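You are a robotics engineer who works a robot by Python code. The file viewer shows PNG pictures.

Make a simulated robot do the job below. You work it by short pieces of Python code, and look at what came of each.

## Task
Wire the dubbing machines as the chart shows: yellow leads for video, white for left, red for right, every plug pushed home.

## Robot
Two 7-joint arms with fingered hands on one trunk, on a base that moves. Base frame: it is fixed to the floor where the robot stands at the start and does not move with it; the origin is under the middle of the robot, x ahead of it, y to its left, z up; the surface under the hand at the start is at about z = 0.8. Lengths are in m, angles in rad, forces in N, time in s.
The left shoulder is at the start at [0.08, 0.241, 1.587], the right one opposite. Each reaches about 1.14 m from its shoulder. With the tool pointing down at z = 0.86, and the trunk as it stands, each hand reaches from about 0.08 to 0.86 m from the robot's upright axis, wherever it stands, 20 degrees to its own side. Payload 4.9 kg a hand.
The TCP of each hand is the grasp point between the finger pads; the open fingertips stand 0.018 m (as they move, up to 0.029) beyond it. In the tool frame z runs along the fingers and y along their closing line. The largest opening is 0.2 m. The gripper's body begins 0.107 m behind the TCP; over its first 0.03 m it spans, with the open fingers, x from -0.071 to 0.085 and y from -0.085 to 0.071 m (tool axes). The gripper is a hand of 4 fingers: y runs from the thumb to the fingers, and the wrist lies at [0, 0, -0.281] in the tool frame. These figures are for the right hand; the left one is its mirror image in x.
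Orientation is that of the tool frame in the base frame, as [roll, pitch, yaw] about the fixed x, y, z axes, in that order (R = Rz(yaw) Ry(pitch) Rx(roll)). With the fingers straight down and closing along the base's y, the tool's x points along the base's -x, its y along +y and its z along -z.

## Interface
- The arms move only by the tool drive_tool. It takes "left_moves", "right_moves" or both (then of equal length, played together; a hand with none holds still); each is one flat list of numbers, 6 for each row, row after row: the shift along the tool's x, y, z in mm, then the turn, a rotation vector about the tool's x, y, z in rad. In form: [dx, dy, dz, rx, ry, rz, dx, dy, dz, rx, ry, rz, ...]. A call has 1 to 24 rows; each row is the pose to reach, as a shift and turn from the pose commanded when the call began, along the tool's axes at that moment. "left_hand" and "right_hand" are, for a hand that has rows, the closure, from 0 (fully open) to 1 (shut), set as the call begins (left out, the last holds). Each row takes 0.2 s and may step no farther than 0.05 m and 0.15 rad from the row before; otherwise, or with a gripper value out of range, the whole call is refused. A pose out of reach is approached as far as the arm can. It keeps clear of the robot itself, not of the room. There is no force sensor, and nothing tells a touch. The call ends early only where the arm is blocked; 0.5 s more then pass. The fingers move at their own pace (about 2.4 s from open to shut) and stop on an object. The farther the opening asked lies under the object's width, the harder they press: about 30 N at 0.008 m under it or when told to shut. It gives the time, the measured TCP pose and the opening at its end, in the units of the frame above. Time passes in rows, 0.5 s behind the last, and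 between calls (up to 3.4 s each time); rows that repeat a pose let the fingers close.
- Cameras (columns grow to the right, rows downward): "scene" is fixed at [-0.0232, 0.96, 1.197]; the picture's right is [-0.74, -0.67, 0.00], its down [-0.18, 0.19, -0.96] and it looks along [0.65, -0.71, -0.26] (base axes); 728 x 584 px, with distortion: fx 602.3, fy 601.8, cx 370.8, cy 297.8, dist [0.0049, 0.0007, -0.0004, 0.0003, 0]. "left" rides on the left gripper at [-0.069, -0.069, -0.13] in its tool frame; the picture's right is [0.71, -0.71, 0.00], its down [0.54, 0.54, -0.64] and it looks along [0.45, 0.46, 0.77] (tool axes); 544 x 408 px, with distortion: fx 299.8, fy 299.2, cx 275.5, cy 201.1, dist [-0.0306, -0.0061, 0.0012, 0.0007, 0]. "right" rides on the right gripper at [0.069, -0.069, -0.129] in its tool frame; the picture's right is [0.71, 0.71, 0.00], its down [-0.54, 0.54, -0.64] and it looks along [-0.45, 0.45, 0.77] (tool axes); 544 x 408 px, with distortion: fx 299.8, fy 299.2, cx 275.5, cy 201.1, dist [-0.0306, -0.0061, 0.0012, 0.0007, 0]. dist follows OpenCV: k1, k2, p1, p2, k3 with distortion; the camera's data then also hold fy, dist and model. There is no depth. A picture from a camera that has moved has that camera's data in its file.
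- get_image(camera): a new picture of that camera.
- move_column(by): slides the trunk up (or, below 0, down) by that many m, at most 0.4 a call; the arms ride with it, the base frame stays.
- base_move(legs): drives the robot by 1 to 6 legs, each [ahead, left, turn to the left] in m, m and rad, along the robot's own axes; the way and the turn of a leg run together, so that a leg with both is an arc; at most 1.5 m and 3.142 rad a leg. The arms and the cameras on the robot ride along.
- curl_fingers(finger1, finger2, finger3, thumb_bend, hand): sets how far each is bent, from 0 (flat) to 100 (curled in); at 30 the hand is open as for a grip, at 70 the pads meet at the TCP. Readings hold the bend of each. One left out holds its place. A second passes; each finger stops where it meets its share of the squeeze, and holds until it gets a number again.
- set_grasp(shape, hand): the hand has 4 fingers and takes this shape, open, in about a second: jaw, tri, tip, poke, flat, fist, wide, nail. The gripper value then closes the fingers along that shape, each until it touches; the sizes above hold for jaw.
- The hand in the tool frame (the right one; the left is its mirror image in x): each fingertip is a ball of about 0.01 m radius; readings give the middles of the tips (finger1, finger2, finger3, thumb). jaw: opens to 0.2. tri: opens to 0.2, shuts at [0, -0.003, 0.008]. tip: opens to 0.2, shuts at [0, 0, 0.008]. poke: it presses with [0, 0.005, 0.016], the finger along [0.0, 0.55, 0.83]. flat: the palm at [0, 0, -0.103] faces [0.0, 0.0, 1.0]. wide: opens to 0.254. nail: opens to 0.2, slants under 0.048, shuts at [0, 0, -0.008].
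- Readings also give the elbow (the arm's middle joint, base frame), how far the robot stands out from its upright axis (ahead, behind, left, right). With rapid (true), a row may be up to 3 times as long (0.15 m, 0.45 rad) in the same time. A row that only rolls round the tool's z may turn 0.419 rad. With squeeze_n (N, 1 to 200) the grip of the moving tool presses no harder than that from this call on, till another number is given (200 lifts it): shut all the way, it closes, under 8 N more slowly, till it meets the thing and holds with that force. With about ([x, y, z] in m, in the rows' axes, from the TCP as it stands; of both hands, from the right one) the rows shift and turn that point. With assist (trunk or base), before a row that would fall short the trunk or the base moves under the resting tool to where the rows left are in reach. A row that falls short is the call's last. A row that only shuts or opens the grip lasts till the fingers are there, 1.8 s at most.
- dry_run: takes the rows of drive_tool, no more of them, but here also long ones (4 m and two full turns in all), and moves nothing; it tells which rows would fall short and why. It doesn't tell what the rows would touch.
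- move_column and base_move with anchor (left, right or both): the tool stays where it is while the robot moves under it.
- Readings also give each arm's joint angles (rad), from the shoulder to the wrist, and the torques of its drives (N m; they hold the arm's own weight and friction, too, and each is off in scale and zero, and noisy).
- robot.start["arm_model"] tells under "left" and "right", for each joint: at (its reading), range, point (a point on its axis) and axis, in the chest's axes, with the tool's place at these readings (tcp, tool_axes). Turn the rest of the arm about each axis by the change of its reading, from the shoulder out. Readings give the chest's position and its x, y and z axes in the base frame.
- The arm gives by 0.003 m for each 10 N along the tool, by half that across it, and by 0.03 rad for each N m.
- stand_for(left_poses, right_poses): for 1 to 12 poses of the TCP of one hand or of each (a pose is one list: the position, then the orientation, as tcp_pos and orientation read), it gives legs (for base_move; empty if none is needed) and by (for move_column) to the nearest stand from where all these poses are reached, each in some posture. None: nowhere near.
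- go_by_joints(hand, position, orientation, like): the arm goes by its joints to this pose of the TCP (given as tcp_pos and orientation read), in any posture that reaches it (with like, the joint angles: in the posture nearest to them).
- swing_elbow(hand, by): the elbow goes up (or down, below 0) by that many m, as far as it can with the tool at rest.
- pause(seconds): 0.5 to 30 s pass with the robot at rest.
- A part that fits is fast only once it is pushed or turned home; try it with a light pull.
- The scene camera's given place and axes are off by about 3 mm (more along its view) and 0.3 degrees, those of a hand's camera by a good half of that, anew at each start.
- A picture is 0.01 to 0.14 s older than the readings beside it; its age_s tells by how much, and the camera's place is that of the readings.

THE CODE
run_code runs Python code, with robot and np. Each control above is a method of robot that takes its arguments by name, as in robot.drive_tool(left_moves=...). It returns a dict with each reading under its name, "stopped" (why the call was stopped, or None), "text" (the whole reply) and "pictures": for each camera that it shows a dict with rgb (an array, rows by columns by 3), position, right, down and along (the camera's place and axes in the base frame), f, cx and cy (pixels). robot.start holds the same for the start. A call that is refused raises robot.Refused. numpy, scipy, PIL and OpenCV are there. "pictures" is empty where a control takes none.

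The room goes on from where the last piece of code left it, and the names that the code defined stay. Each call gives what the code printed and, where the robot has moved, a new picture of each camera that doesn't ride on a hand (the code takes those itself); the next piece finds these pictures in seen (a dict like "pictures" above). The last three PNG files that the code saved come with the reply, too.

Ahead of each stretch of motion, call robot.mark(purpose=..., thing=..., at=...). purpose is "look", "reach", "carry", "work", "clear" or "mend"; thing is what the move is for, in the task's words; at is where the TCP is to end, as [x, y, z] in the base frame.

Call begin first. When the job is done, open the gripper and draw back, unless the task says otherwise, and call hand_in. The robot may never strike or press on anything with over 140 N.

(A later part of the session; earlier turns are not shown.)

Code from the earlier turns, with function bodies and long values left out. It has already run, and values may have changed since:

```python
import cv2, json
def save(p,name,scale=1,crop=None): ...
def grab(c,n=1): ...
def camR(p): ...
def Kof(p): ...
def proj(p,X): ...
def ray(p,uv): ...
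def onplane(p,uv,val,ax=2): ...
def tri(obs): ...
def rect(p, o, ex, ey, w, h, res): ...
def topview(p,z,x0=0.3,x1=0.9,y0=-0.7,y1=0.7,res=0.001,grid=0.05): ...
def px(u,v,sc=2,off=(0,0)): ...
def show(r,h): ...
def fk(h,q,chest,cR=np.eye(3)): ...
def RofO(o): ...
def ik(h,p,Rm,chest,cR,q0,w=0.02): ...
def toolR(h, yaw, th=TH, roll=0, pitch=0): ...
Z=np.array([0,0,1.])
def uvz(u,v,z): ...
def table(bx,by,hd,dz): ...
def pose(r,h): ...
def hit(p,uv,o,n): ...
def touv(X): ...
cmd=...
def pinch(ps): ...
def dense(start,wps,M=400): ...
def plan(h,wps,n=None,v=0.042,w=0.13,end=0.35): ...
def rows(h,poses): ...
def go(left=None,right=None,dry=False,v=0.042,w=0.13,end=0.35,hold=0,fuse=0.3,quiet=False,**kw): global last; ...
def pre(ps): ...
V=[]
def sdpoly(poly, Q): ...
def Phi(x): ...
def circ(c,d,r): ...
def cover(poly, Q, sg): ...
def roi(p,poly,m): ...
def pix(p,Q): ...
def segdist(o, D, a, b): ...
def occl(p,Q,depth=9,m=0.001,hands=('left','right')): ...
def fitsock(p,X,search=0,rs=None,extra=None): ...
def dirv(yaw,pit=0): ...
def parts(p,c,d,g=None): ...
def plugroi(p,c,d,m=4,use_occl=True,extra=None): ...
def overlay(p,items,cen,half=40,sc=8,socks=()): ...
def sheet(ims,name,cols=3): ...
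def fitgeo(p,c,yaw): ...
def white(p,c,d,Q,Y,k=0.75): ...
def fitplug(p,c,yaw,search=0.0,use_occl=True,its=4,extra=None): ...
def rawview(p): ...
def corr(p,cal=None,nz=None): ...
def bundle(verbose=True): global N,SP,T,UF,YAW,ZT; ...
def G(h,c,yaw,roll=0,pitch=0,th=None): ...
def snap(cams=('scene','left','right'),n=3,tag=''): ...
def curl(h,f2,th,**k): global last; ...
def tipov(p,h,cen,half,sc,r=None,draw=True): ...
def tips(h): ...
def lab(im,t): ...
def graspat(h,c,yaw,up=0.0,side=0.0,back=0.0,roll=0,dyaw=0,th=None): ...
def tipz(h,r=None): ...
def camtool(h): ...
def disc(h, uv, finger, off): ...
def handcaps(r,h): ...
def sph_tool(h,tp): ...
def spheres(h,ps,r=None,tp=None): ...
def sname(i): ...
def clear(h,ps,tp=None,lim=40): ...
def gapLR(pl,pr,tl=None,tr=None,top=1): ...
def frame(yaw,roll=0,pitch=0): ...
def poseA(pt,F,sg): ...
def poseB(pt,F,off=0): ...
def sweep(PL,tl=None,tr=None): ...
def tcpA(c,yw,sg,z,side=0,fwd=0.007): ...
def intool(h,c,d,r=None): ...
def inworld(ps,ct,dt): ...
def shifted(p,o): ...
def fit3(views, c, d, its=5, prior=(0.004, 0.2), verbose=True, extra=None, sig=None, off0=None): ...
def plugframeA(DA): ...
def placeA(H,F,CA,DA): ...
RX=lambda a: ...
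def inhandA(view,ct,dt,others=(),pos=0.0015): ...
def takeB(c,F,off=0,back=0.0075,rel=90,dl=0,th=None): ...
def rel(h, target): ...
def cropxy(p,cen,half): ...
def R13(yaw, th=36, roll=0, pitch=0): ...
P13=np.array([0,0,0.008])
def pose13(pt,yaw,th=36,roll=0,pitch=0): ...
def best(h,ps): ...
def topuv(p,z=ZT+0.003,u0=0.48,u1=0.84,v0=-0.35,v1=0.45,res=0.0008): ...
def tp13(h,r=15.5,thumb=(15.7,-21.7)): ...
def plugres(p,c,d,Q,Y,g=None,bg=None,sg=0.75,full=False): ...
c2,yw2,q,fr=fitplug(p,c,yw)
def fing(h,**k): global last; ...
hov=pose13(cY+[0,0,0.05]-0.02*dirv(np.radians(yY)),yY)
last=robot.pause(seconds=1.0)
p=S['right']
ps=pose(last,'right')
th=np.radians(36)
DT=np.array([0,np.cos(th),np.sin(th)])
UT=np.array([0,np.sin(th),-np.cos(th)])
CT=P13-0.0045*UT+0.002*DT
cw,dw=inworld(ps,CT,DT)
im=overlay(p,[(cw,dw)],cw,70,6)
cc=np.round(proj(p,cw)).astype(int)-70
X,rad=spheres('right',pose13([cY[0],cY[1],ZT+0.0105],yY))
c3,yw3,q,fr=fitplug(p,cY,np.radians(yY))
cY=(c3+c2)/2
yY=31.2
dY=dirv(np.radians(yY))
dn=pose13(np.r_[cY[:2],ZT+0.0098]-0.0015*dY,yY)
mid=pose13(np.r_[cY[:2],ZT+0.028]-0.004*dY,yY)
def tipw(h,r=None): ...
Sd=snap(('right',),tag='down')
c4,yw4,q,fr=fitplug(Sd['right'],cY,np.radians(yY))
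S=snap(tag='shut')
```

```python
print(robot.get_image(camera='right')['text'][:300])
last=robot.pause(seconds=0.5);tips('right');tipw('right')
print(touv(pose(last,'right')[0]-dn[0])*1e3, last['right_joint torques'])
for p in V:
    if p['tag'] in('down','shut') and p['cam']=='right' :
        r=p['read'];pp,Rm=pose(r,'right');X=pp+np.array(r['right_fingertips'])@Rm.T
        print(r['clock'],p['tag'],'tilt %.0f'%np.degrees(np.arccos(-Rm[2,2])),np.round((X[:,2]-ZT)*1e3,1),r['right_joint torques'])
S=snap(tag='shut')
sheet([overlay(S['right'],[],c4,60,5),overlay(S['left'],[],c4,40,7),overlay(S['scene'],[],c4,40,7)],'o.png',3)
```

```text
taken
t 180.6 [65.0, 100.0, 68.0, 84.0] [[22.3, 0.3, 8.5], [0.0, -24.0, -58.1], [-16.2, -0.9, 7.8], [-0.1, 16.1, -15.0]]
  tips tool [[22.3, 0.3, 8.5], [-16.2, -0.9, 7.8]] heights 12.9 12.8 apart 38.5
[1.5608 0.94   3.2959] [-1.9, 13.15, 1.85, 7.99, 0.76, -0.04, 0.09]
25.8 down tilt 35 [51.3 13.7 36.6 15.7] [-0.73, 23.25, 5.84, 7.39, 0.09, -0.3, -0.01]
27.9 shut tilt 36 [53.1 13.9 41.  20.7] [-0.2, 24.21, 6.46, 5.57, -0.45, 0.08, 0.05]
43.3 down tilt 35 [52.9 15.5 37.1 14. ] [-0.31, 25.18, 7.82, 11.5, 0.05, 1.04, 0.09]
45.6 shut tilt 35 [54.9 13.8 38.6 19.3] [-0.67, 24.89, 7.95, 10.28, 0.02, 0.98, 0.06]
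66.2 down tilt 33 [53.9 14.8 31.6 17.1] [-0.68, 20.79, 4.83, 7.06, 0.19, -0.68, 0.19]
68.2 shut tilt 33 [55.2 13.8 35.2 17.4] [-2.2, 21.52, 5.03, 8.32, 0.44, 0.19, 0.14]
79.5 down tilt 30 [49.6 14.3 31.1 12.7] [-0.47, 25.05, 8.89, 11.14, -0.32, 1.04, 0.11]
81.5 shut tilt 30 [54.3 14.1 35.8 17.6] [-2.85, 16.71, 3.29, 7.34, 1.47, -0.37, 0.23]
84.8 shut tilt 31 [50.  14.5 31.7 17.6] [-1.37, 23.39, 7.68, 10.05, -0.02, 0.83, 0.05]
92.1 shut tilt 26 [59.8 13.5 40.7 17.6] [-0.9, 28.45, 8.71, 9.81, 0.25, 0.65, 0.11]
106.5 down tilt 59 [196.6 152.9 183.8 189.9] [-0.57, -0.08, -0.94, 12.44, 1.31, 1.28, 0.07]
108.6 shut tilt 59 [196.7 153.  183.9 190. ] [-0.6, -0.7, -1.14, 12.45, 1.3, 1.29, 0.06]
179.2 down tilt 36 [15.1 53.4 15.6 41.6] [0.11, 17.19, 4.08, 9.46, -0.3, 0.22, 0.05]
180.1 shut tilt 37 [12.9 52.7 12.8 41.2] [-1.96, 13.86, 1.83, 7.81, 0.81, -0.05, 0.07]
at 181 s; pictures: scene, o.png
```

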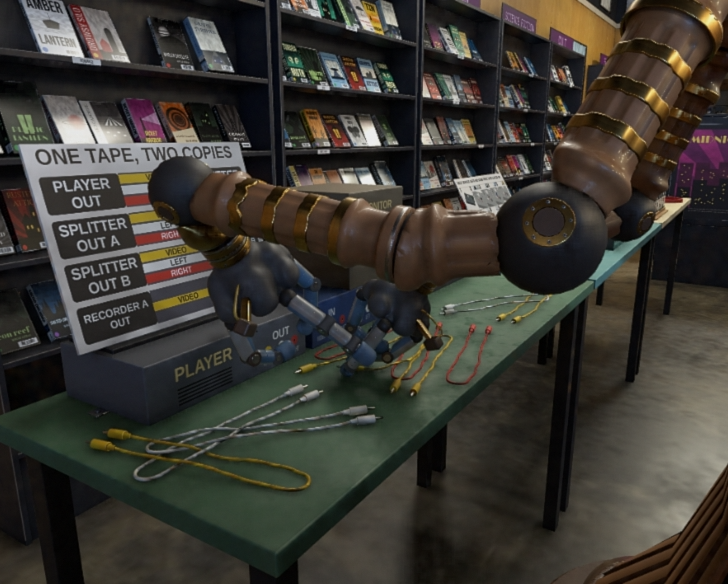

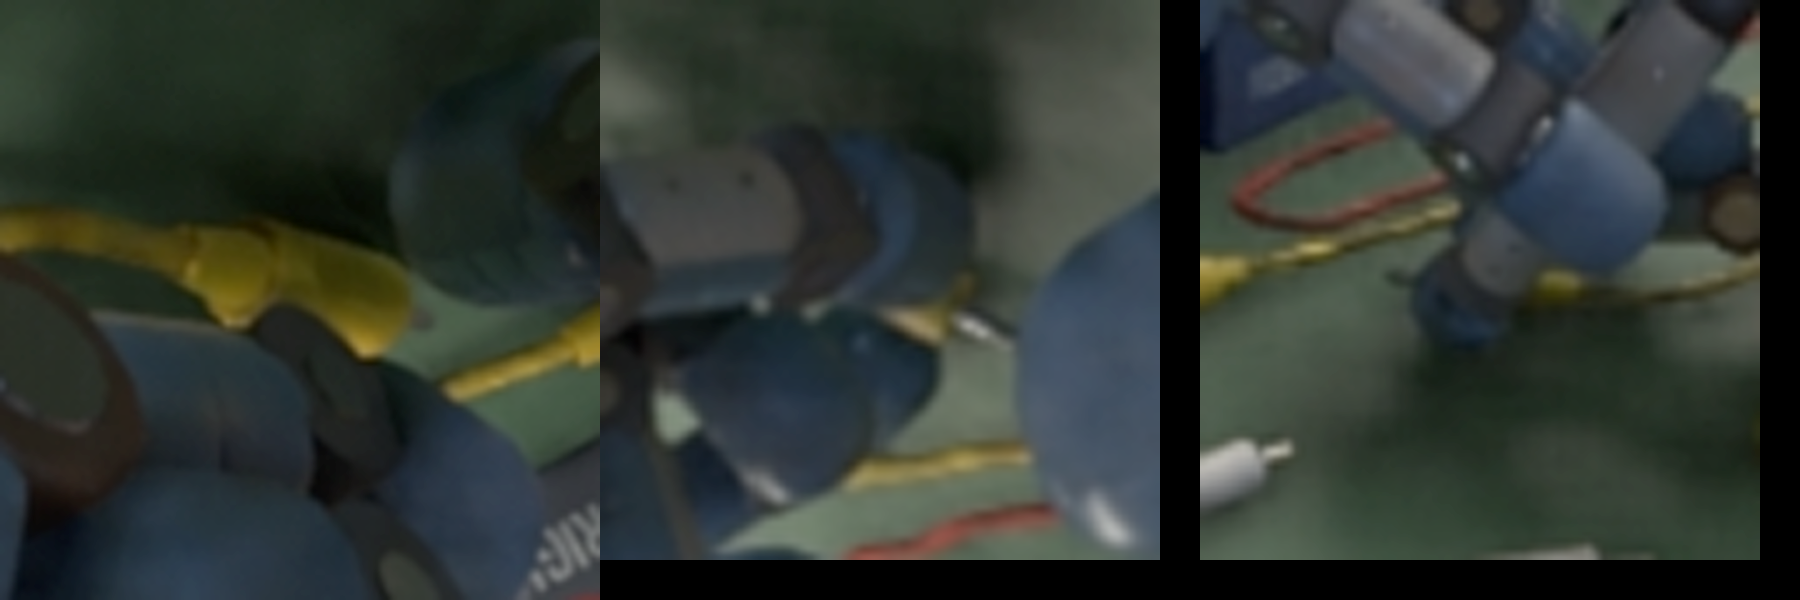

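```python
dn2=pose13(np.r_[cY[:2],ZT+0.0132]-0.0005*dY,yY)
cmd['right']=(dn[0]+0.3*np.array([-0.001,0.0,0.0037]),cmd['right'][1]) if False else cmd['right']
print('cmd-dn',touv(cmd['right'][0]-dn[0])*1e3)
cmd['right']=dn   # the offset came from the table, not from drift
go(right=[dn2],hold=1,fuse=0);tips('right');tipw('right');print(last['right_joint torques'])
S=snap(tag='shut')
sheet([overlay(S['right'],[],c4,60,5),overlay(S['left'],[],c4,40,7),overlay(S['scene'],[],c4,40,7)],'o.png',3)
```

```text
cmd-dn [-0.2978  0.081   1.1088]
right t 181.5 pinch uvz [0.6978 0.1326 0.8153] err mm [-0.3  1.6  1.7] rot mrad [ 4. -4.  1.] q [ 0.    0.31 -1.11  1.5  -0.17 -1.18  0.82]
t 181.5 [66.0, 100.0, 71.0, 83.0] [[20.0, -0.5, 7.8], [0.3, -23.8, -59.4], [-7.0, 2.5, 7.2], [0.0, 17.1, -16.8]]
  tips tool [[20.0, -0.5, 7.8], [-7.0, 2.5, 7.2]] heights 14.8 17.0 apart 27.2
[0.32, 17.89, 4.42, 10.76, -0.53, 0.37, -0.08]
at 182 s; pictures: scene, o.png
```

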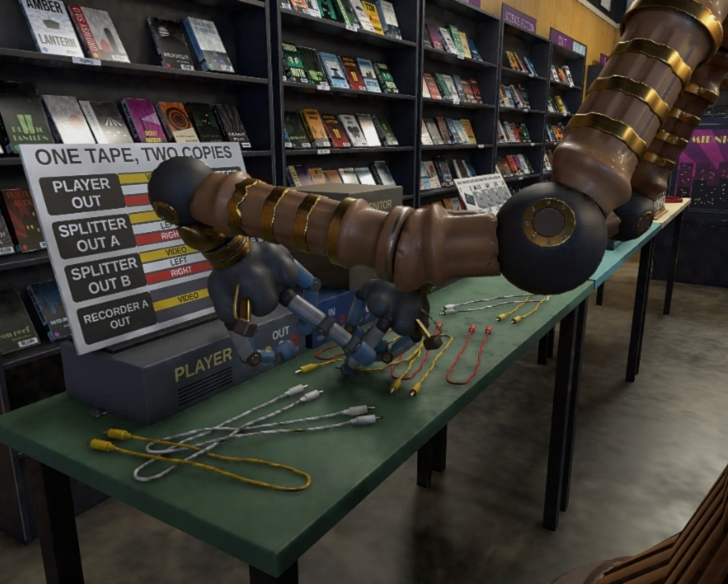

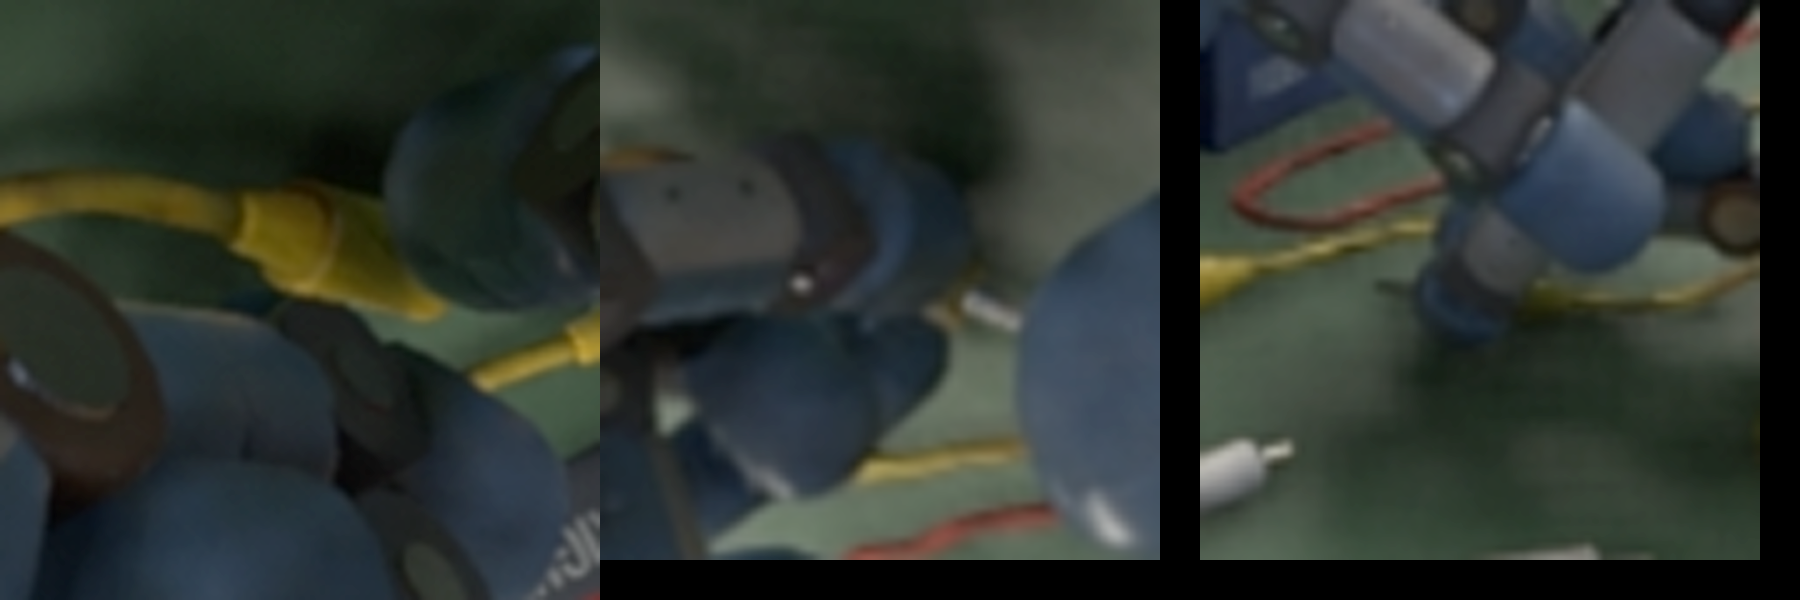

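```python
lf=(cmd['right'][0]+[0,0,0.026],cmd['right'][1])
robot.mark(purpose='carry',thing='yellow plug',at=list(map(float,lf[0])))
go(right=[lf],v=0.01,fuse=0.3);tips('right');tipw('right');print(last['right_joint torques'])
S=snap(tag='lift')
c5=c4+[0,0,0.02]
sheet([overlay(S['right'],[],c5,70,4),overlay(S['left'],[],c5,50,6),overlay(S['scene'],[],c5,50,6)],'o.png',3)
```

```text
right t 183.1 pinch uvz [0.6988 0.1309 0.8399] err mm [ 0.7 -0.1  0.3] rot mrad [ 3. -3.  1.] q [ 0.02  0.32 -1.12  1.56 -0.15 -1.24  0.81]
t 183.1 [67.0, 100.0, 70.0, 83.0] [[17.5, -4.6, 7.5], [0.3, -23.8, -59.4], [-9.4, 0.5, 8.0], [-0.3, 16.2, -15.9]]
  tips tool [[17.5, -4.6, 7.5], [-9.4, 0.5, 8.0]] heights 37.2 39.8 apart 27.4
[-0.92, 20.16, 4.56, 12.2, -0.91, 0.84, 0.1]
at 183 s; pictures: scene, o.png
```

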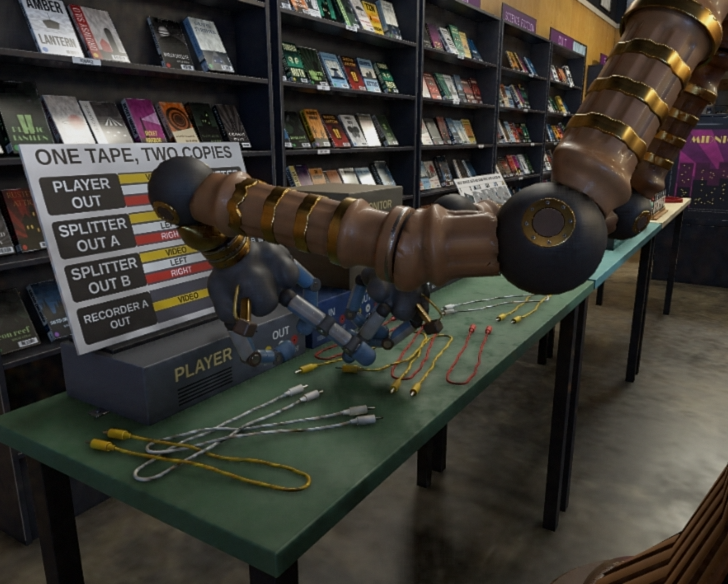

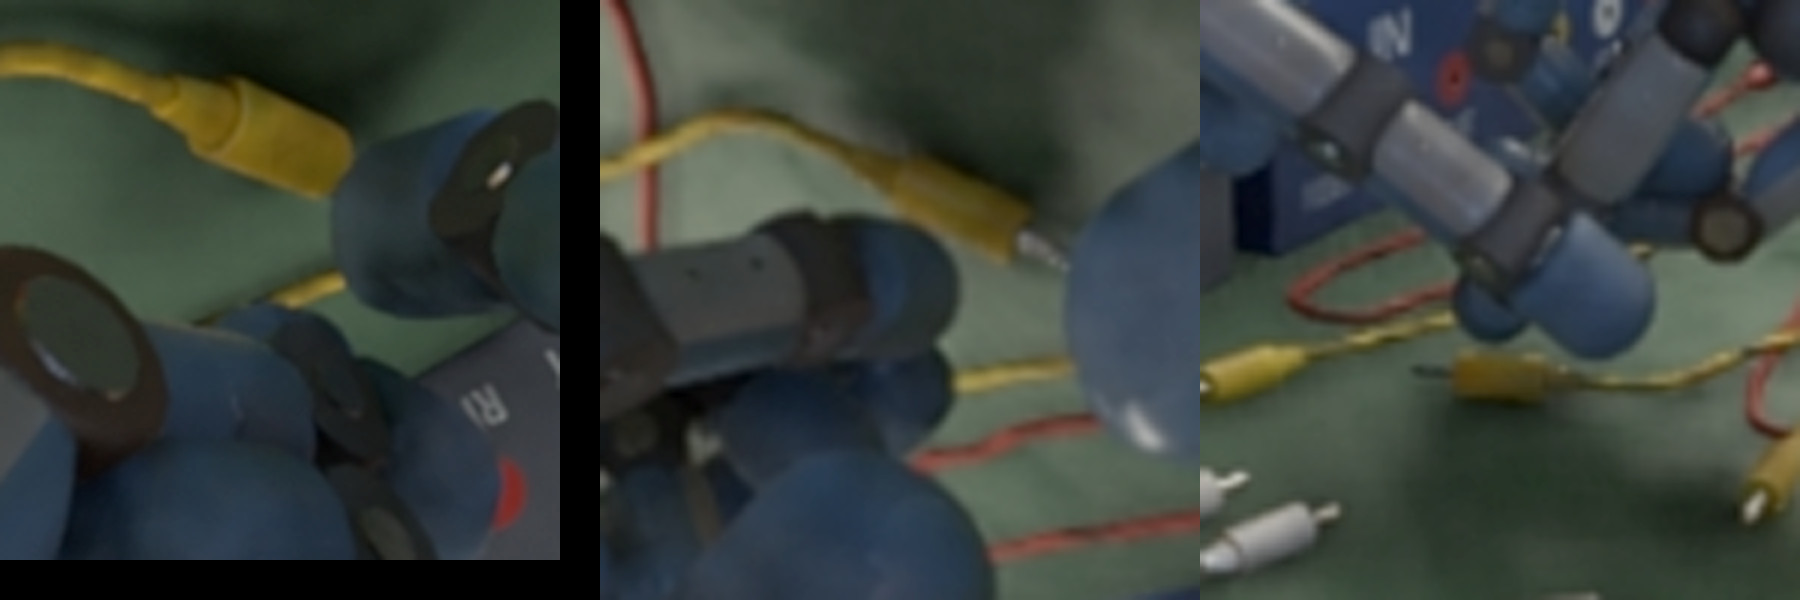

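```python
robot.mark(purpose='mend',thing='yellow plug',at=list(map(float,cmd['right'][0])))
fing('right',finger1=64.5,finger3=64.5)
S=snap(tag='hover')
c6,yw6,q,fr=fitplug(S['right'],c4+0.004*np.cross(Z,dY),np.radians(yY-4),search=0.003);print(touv(c6),np.degrees(yw6),q,fr)
c7,d7,vs=fit3([S['right'],S['left'],S['scene']],c6,dirv(yw6))
sheet([overlay(v_,[(c7,d7)],c7,40,6) for v_ in vs],'o.png',3)
```

```text
right t 184.4 [64.0, 100.0, 64.0, 82.0] [[24.9, 0.7, 7.6], [0.3, -23.8, -59.4], [-23.7, -0.1, 9.0], [0.2, 16.2, -17.2]]
[0.6943 0.1376 0.8046] 31.846264567470282 0.9671547575706329 0.9993247805536799
fit uvz [0.6948 0.1377 0.8043] yaw 31.5 pitch -0.6 sd [0.9 0.4 0.7 0.8 0.9] [('right', 1463, 0.96, [-0.0, -0.0]), ('left', 571, 0.88, [0.6, -0.1]), ('scene', 393, 0.88, [0.2, 0.0])]
at 184 s; pictures: scene, o.png
```

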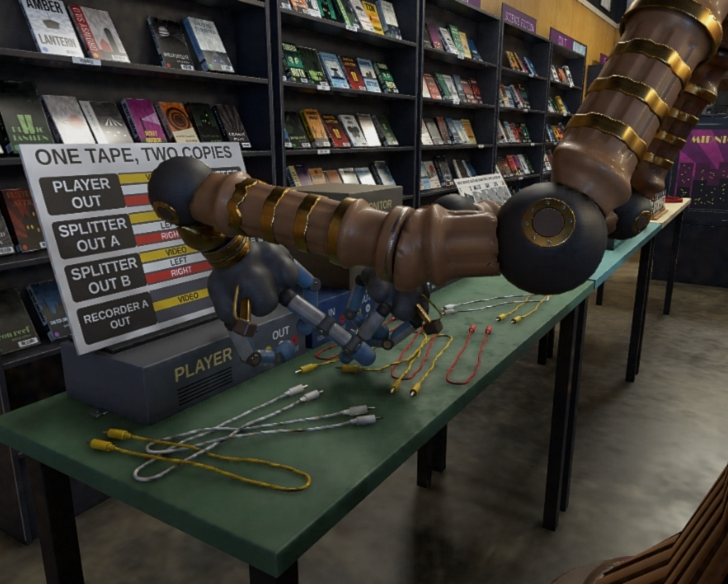

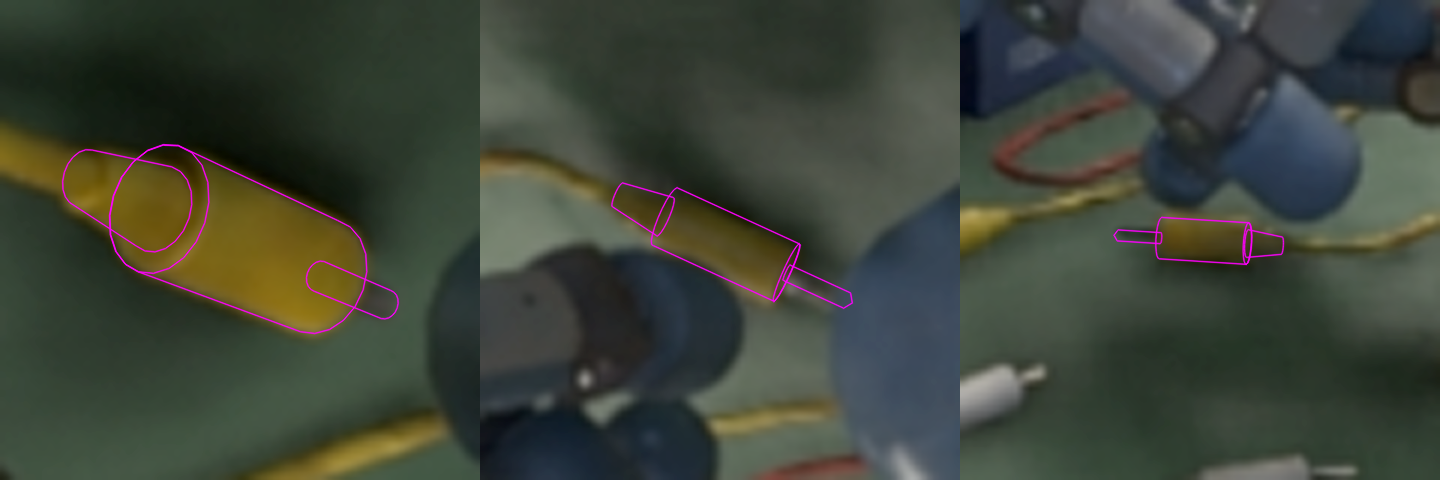

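```python
cY=c7;yY=31.5;dY=dirv(np.radians(yY))
dn=pose13(np.r_[cY[:2],ZT+0.0138]+0.001*dY,yY)
robot.mark(purpose='reach',thing='yellow plug',at=list(map(float,dn[0])))
go(right=[dn],v=0.025,fuse=0);tipw('right');print(last['right_joint torques'])
Sd=snap(('right',),tag='down')
c4,yw4,q,fr=fitplug(Sd['right'],cY,np.radians(yY));print(touv(c4),np.degrees(yw4),q,fr,np.round(intool('right',c4,dirv(yw4))[0]*1e3,1))
fing('right',finger1=70,finger3=70);tipw('right');print(last['right_joint torques'])
S=snap(tag='shut')
sheet([overlay(Sd['right'],[(c4,dirv(yw4))],c4,60,5),overlay(S['right'],[],c4,60,5),overlay(S['left'],[],c4,40,7),overlay(S['scene'],[],c4,40,7)],'o.png',2)
```

```text
right t 185.3 pinch uvz [0.6983 0.1381 0.815 ] err mm [ 2.2 -0.1  0.8] rot mrad [ 3. -3. -5.] q [-0.01  0.33 -1.12  1.49 -0.16 -1.19  0.85]
  tips tool [[23.5, -0.5, 7.9], [-24.1, 1.1, 7.2]] heights 14.4 15.9 apart 47.6
[0.1, 19.25, 4.28, 12.18, -0.75, 0.76, 0.01]
[0.6979 0.1379 0.8043] 34.06175208789046 0.8653563241301063 0.8673539518900344 [-0.1 -5.3 15.2]
right t 186.6 [68.0, 100.0, 68.0, 83.0] [[11.5, -0.5, 9.8], [0.3, -23.8, -59.4], [-10.9, -0.3, 10.2], [0.1, 17.7, -18.9]]
  tips tool [[11.5, -0.5, 9.8], [-10.9, -0.3, 10.2]] heights 15.0 14.8 apart 22.4
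[0.02, 17.67, 4.06, 10.05, -0.41, 0.51, 0.01]
at 187 s; pictures: scene, o.png
```

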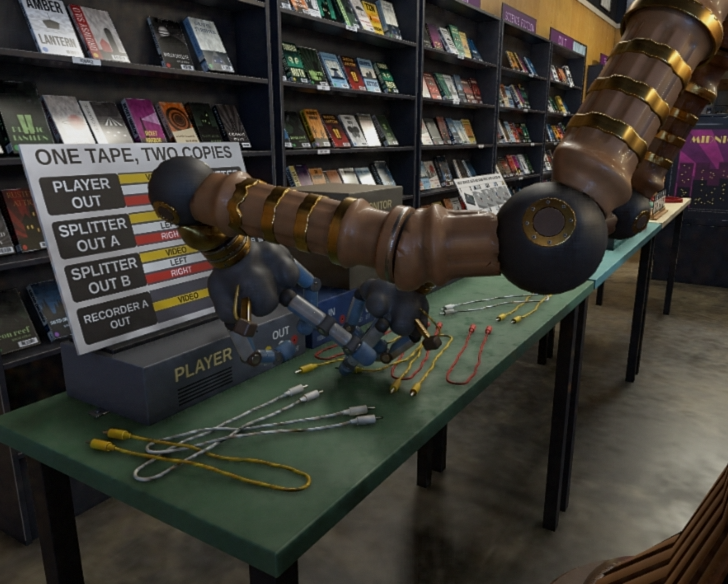

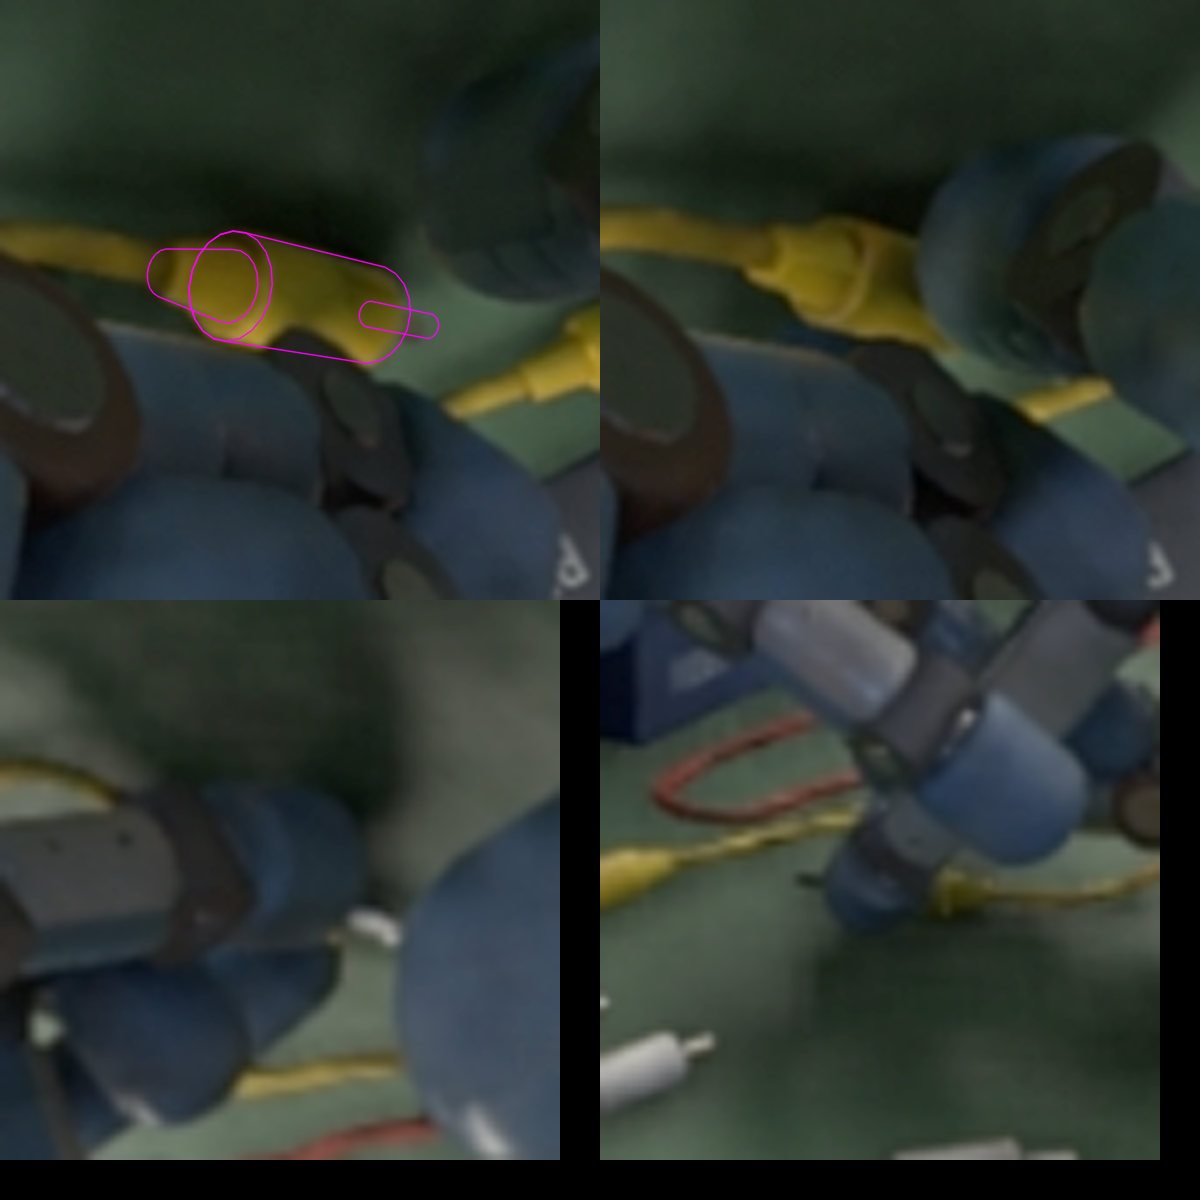

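```python
lf=(cmd['right'][0]+[0,0,0.02],cmd['right'][1])
robot.mark(purpose='carry',thing='yellow plug',at=list(map(float,lf[0])))
go(right=[lf],v=0.01,fuse=0.3);tips('right');tipw('right');print(last['right_joint torques'])
S=snap(tag='lift')
c5=c4+[0,0,0.015]
sheet([overlay(S['right'],[],c5,70,4),overlay(S['left'],[],c5,50,6),overlay(S['scene'],[],c5,50,6)],'o.png',3)
```

```text
right t 187.7 pinch uvz [0.6966 0.1368 0.834 ] err mm [ 0.5 -1.3 -0.2] rot mrad [ 3. -3. -5.] q [-0.    0.33 -1.11  1.54 -0.16 -1.24  0.82]
t 187.7 [70.0, 100.0, 70.0, 84.0] [[10.6, -0.1, 7.3], [0.3, -23.8, -59.4], [-9.7, -0.5, 8.6], [0.1, 15.4, -16.7]]
  tips tool [[10.6, -0.1, 7.3], [-9.7, -0.5, 8.6]] heights 34.1 32.8 apart 20.3
[-0.77, 20.06, 4.5, 11.95, -0.97, 0.95, 0.11]
at 188 s; pictures: scene, o.png
```

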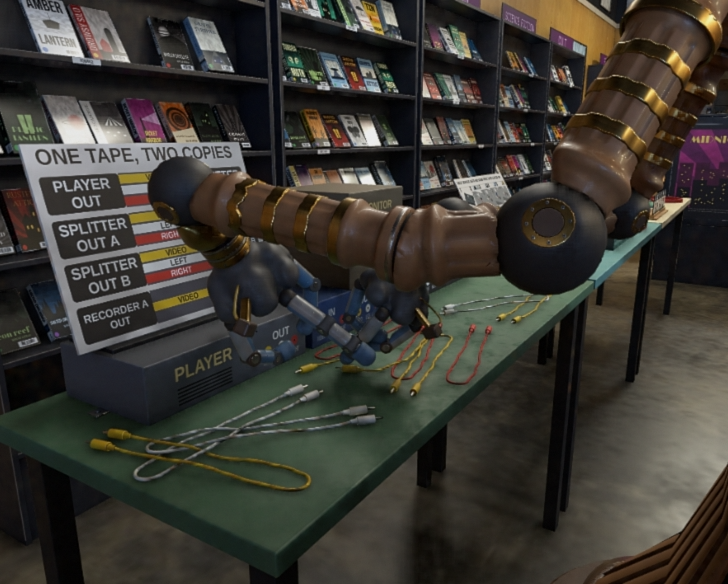

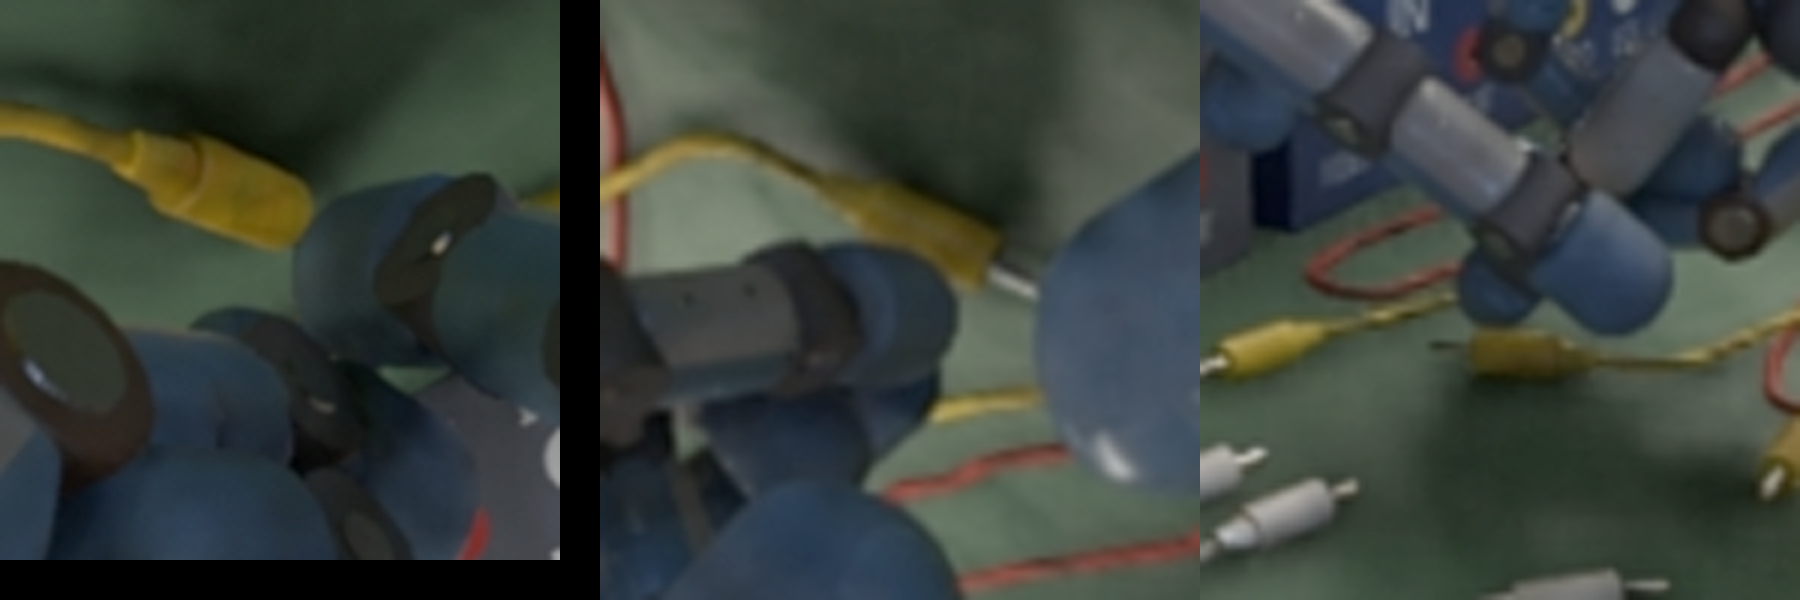

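```python
def tipcrop(p,h,i,half=32,sc=8):
    r=p['read'];pp,Rm=pose(r,h);X=pp+Rm@np.array(r[h+'_fingertips'][i]);return tipov(p,h,X,half,sc)
big=snap(('left','right'),n=8,tag='shape')
st={p['cam']:corr(p) for p in V if p['tag']=='start'}
ims=[tipcrop(big['left'],'left',1,50,5),tipcrop(big['left'],'left',3,50,5),tipcrop(big['right'],'right',0,50,5)]
ims+=[tipcrop(st['left'],'left',1,36,7),tipcrop(st['left'],'left',2,36,7),tipcrop(st['right'],'right',0,36,7)]
ims+=[tipcrop(big['left'],'right',0,36,7),tipcrop(corr(V[144]),'left',1,36,7),tipcrop(corr(V[143]),'right',3,50,5)]
sheet(ims,'o.png',3)
```

```text
at 188 s; pictures: o.png
```

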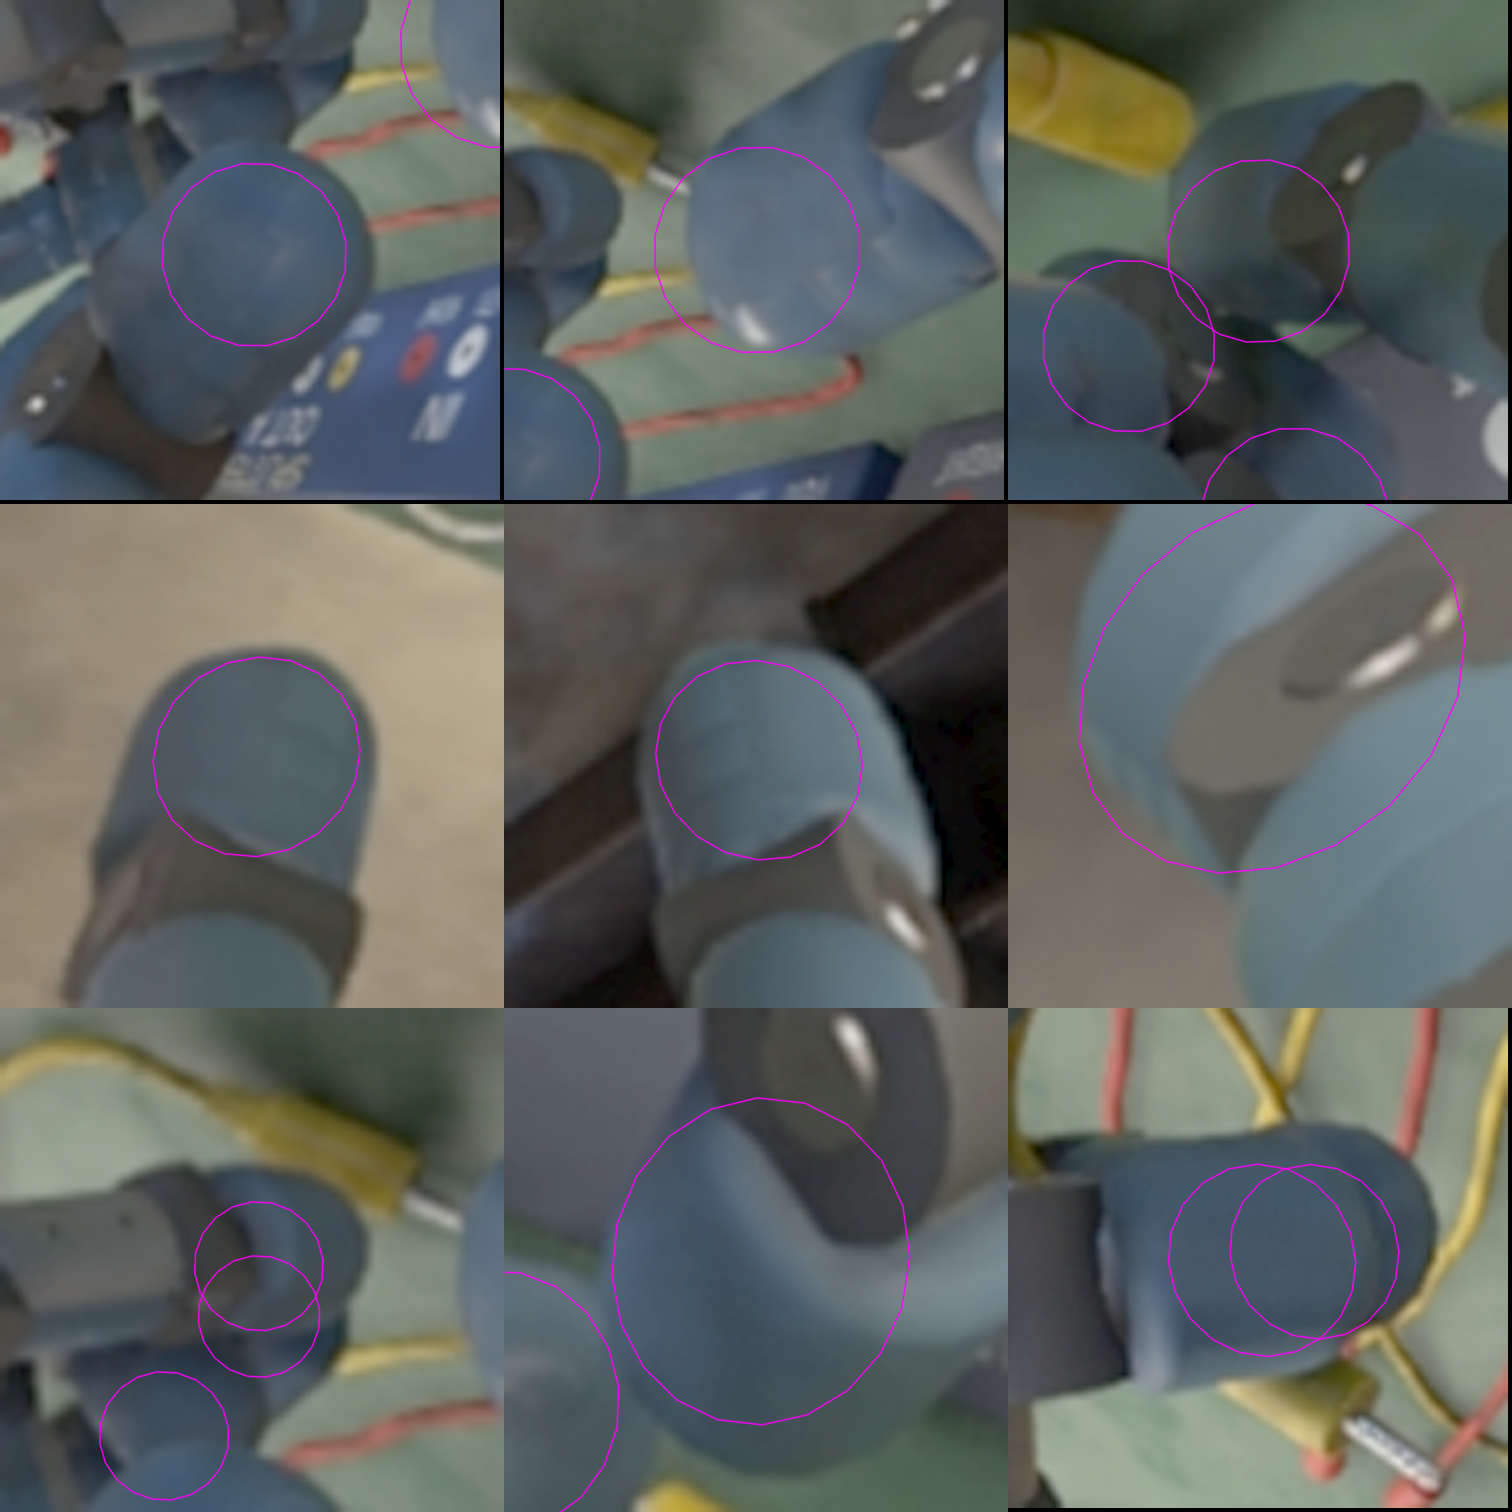

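```python
robot.mark(purpose='mend',thing='yellow plug',at=list(map(float,cmd['right'][0])))
fing('right',finger1=66,finger3=66)
S=snap(tag='hover')
c6,yw6,q,fr=fitplug(S['right'],cY,np.radians(yY),search=0.002);print(touv(c6),np.degrees(yw6),q,fr)
c7,d7,vs=fit3([S['right'],S['left'],S['scene']],c6,dirv(yw6))
for th in(40,45,48):
    ps=pose13(np.r_[c7[:2],ZT+0.0133],yY,th);X,rad=spheres('right',ps);print(th,[(sname(i),round((X[i,2]-rad[i]-ZT)*1e3,1)) for i in (49,54,59)],touv(X[49]),round((X[60:,2]-rad[60:]-ZT).min()*1e3,1))
sheet([overlay(v_,[(c7,d7)],c7,40,6) for v_ in vs],'o.png',3)
```

```text
right t 189.0 [66.0, 100.0, 66.0, 85.0] [[19.8, 0.5, 7.5], [0.3, -23.8, -59.4], [-19.5, -0.5, 8.0], [0.1, 15.5, -16.3]]
[0.6941 0.1372 0.8043] 30.60794755202951 0.9586027874106162 0.9610299234516354
fit uvz [0.6954 0.1371 0.8036] yaw 29.6 pitch -1.9 sd [1.  0.5 0.7 0.9 1.1] [('right', 1332, 0.95, [-0.0, 0.0]), ('left', 468, 0.67, [1.0, -1.3]), ('scene', 360, 0.87, [0.4, 0.5])]
40 [('th.4', np.float64(15.5)), ('th.9', np.float64(17.9)), ('th.14', np.float64(30.9))] [0.6309 0.1116 0.8272] 58.1
45 [('th.4', np.float64(9.4)), ('th.9', np.float64(15.4)), ('th.14', np.float64(30.4))] [0.6299 0.1112 0.8211] 44.9
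48 [('th.4', np.float64(5.7)), ('th.9', np.float64(13.8)), ('th.14', np.float64(30.1))] [0.6296 0.1111 0.8174] 36.8
at 189 s; pictures: scene, o.png
```

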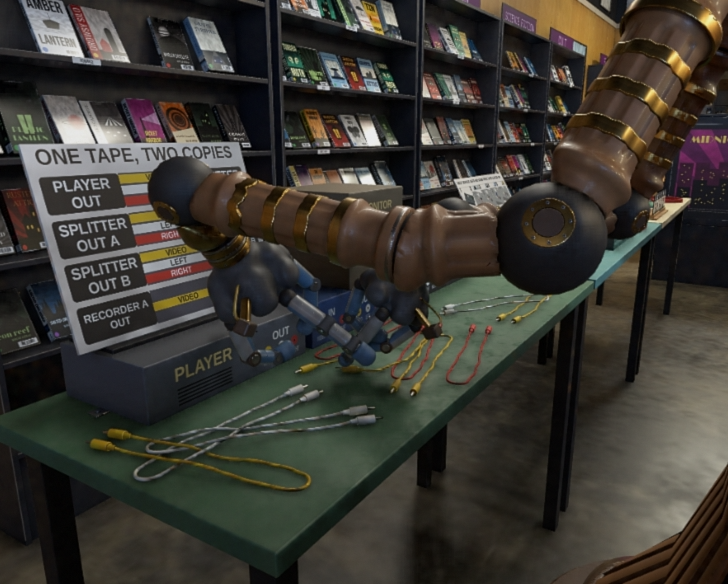

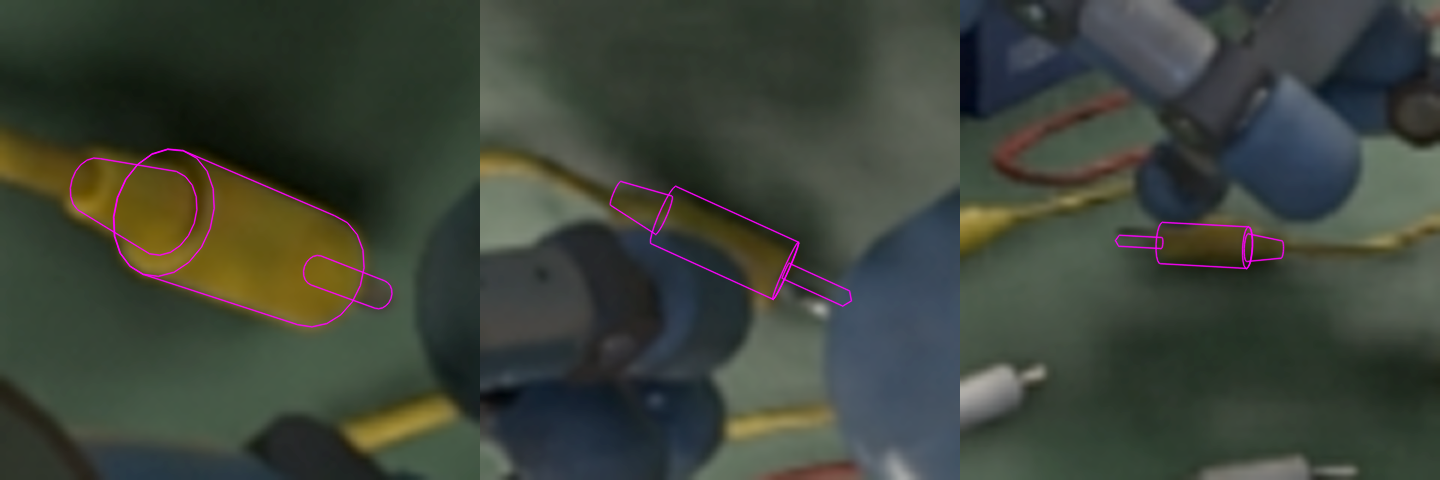

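```python
cY=(c6+cY)/2;yY=31.0;dY=dirv(np.radians(yY))
dn=pose13(np.r_[cY[:2],ZT+0.0122]-0.0005*dY,yY,47)
mid=pose13(np.r_[cY[:2],ZT+0.021]-0.0005*dY,yY,46)
robot.mark(purpose='reach',thing='yellow plug',at=list(map(float,dn[0])))
go(right=[mid,dn],v=0.025,fuse=0);tipw('right');print(last['right_joint torques'])
Sd=snap(('right',),tag='down')
fing('right',finger1=70,finger3=70);tipw('right');print(last['right_joint torques'])
S=snap(tag='shut')
sheet([overlay(Sd['right'],[(cY,dY)],cY,60,5),overlay(S['right'],[],cY,60,5),overlay(S['left'],[],cY,40,7),overlay(S['scene'],[],cY,40,7)],'o.png',2)
```

```text
right t 190.1 pinch uvz [0.694  0.1387 0.813 ] err mm [0.  1.5 0.4] rot mrad [ 2.  2. -3.] q [ 0.05  0.21 -1.15  1.5  -0.43 -1.02  0.92]
  tips tool [[20.3, 1.3, 8.4], [-20.9, 1.7, 8.2]] heights 13.3 13.7 apart 41.2
[0.12, 15.03, 2.41, 12.53, -0.99, 0.8, -0.01]
right t 191.1 [68.0, 100.0, 68.0, 83.0] [[12.0, 1.1, 10.5], [0.3, -23.8, -59.4], [-11.6, 1.6, 10.4], [0.2, 17.2, -19.5]]
  tips tool [[12.0, 1.1, 10.5], [-11.6, 1.6, 10.4]] heights 13.8 14.2 apart 23.6
[0.62, 13.94, 2.93, 9.81, -0.53, 0.28, -0.02]
at 191 s; pictures: scene, o.png
```

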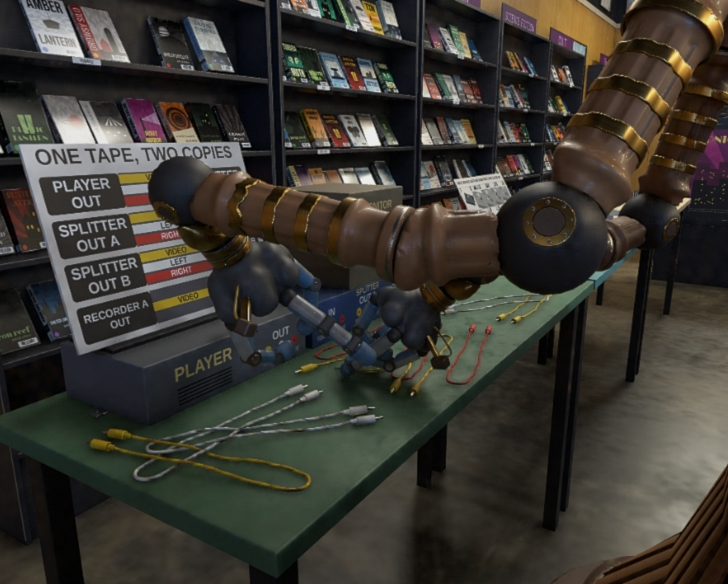

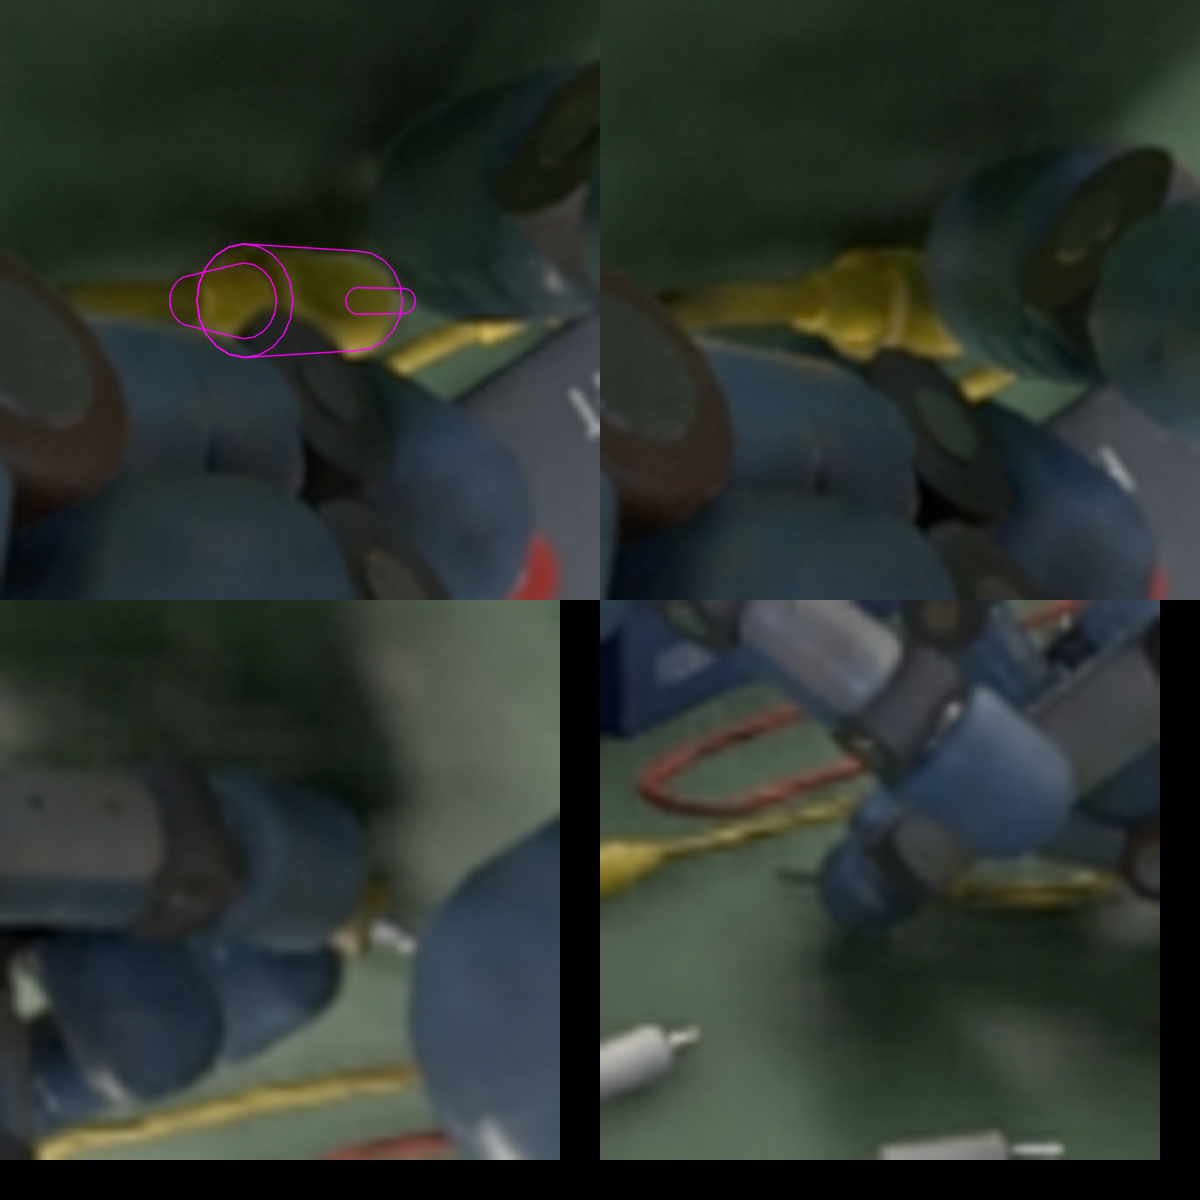

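```python
lf=(cmd['right'][0]+[0,0,0.02],cmd['right'][1])
robot.mark(purpose='carry',thing='yellow plug',at=list(map(float,lf[0])))
go(right=[lf],v=0.01,fuse=0.3);tips('right');tipw('right');print(last['right_joint torques'])
S=snap(tag='lift')
c5=cY+[0,0,0.015]
sheet([overlay(S['right'],[],c5,70,4),overlay(S['left'],[],c5,50,6),overlay(S['scene'],[],c5,50,6)],'o.png',3)
```

```text
right t 192.1 pinch uvz [0.6935 0.137  0.8337] err mm [-0.5 -0.3  1.1] rot mrad [ 1.  2. -4.] q [ 0.08  0.22 -1.17  1.56 -0.41 -1.06  0.89]
t 192.1 [70.0, 100.0, 70.0, 84.0] [[10.6, -0.2, 8.3], [0.3, -23.8, -59.4], [-9.8, -0.2, 9.5], [0.4, 16.8, -18.3]]
  tips tool [[10.6, -0.2, 8.3], [-9.8, -0.2, 9.5]] heights 33.0 32.1 apart 20.4
[-0.99, 15.64, 3.19, 12.82, -1.13, 0.91, 0.06]
at 192 s; pictures: scene, o.png
```

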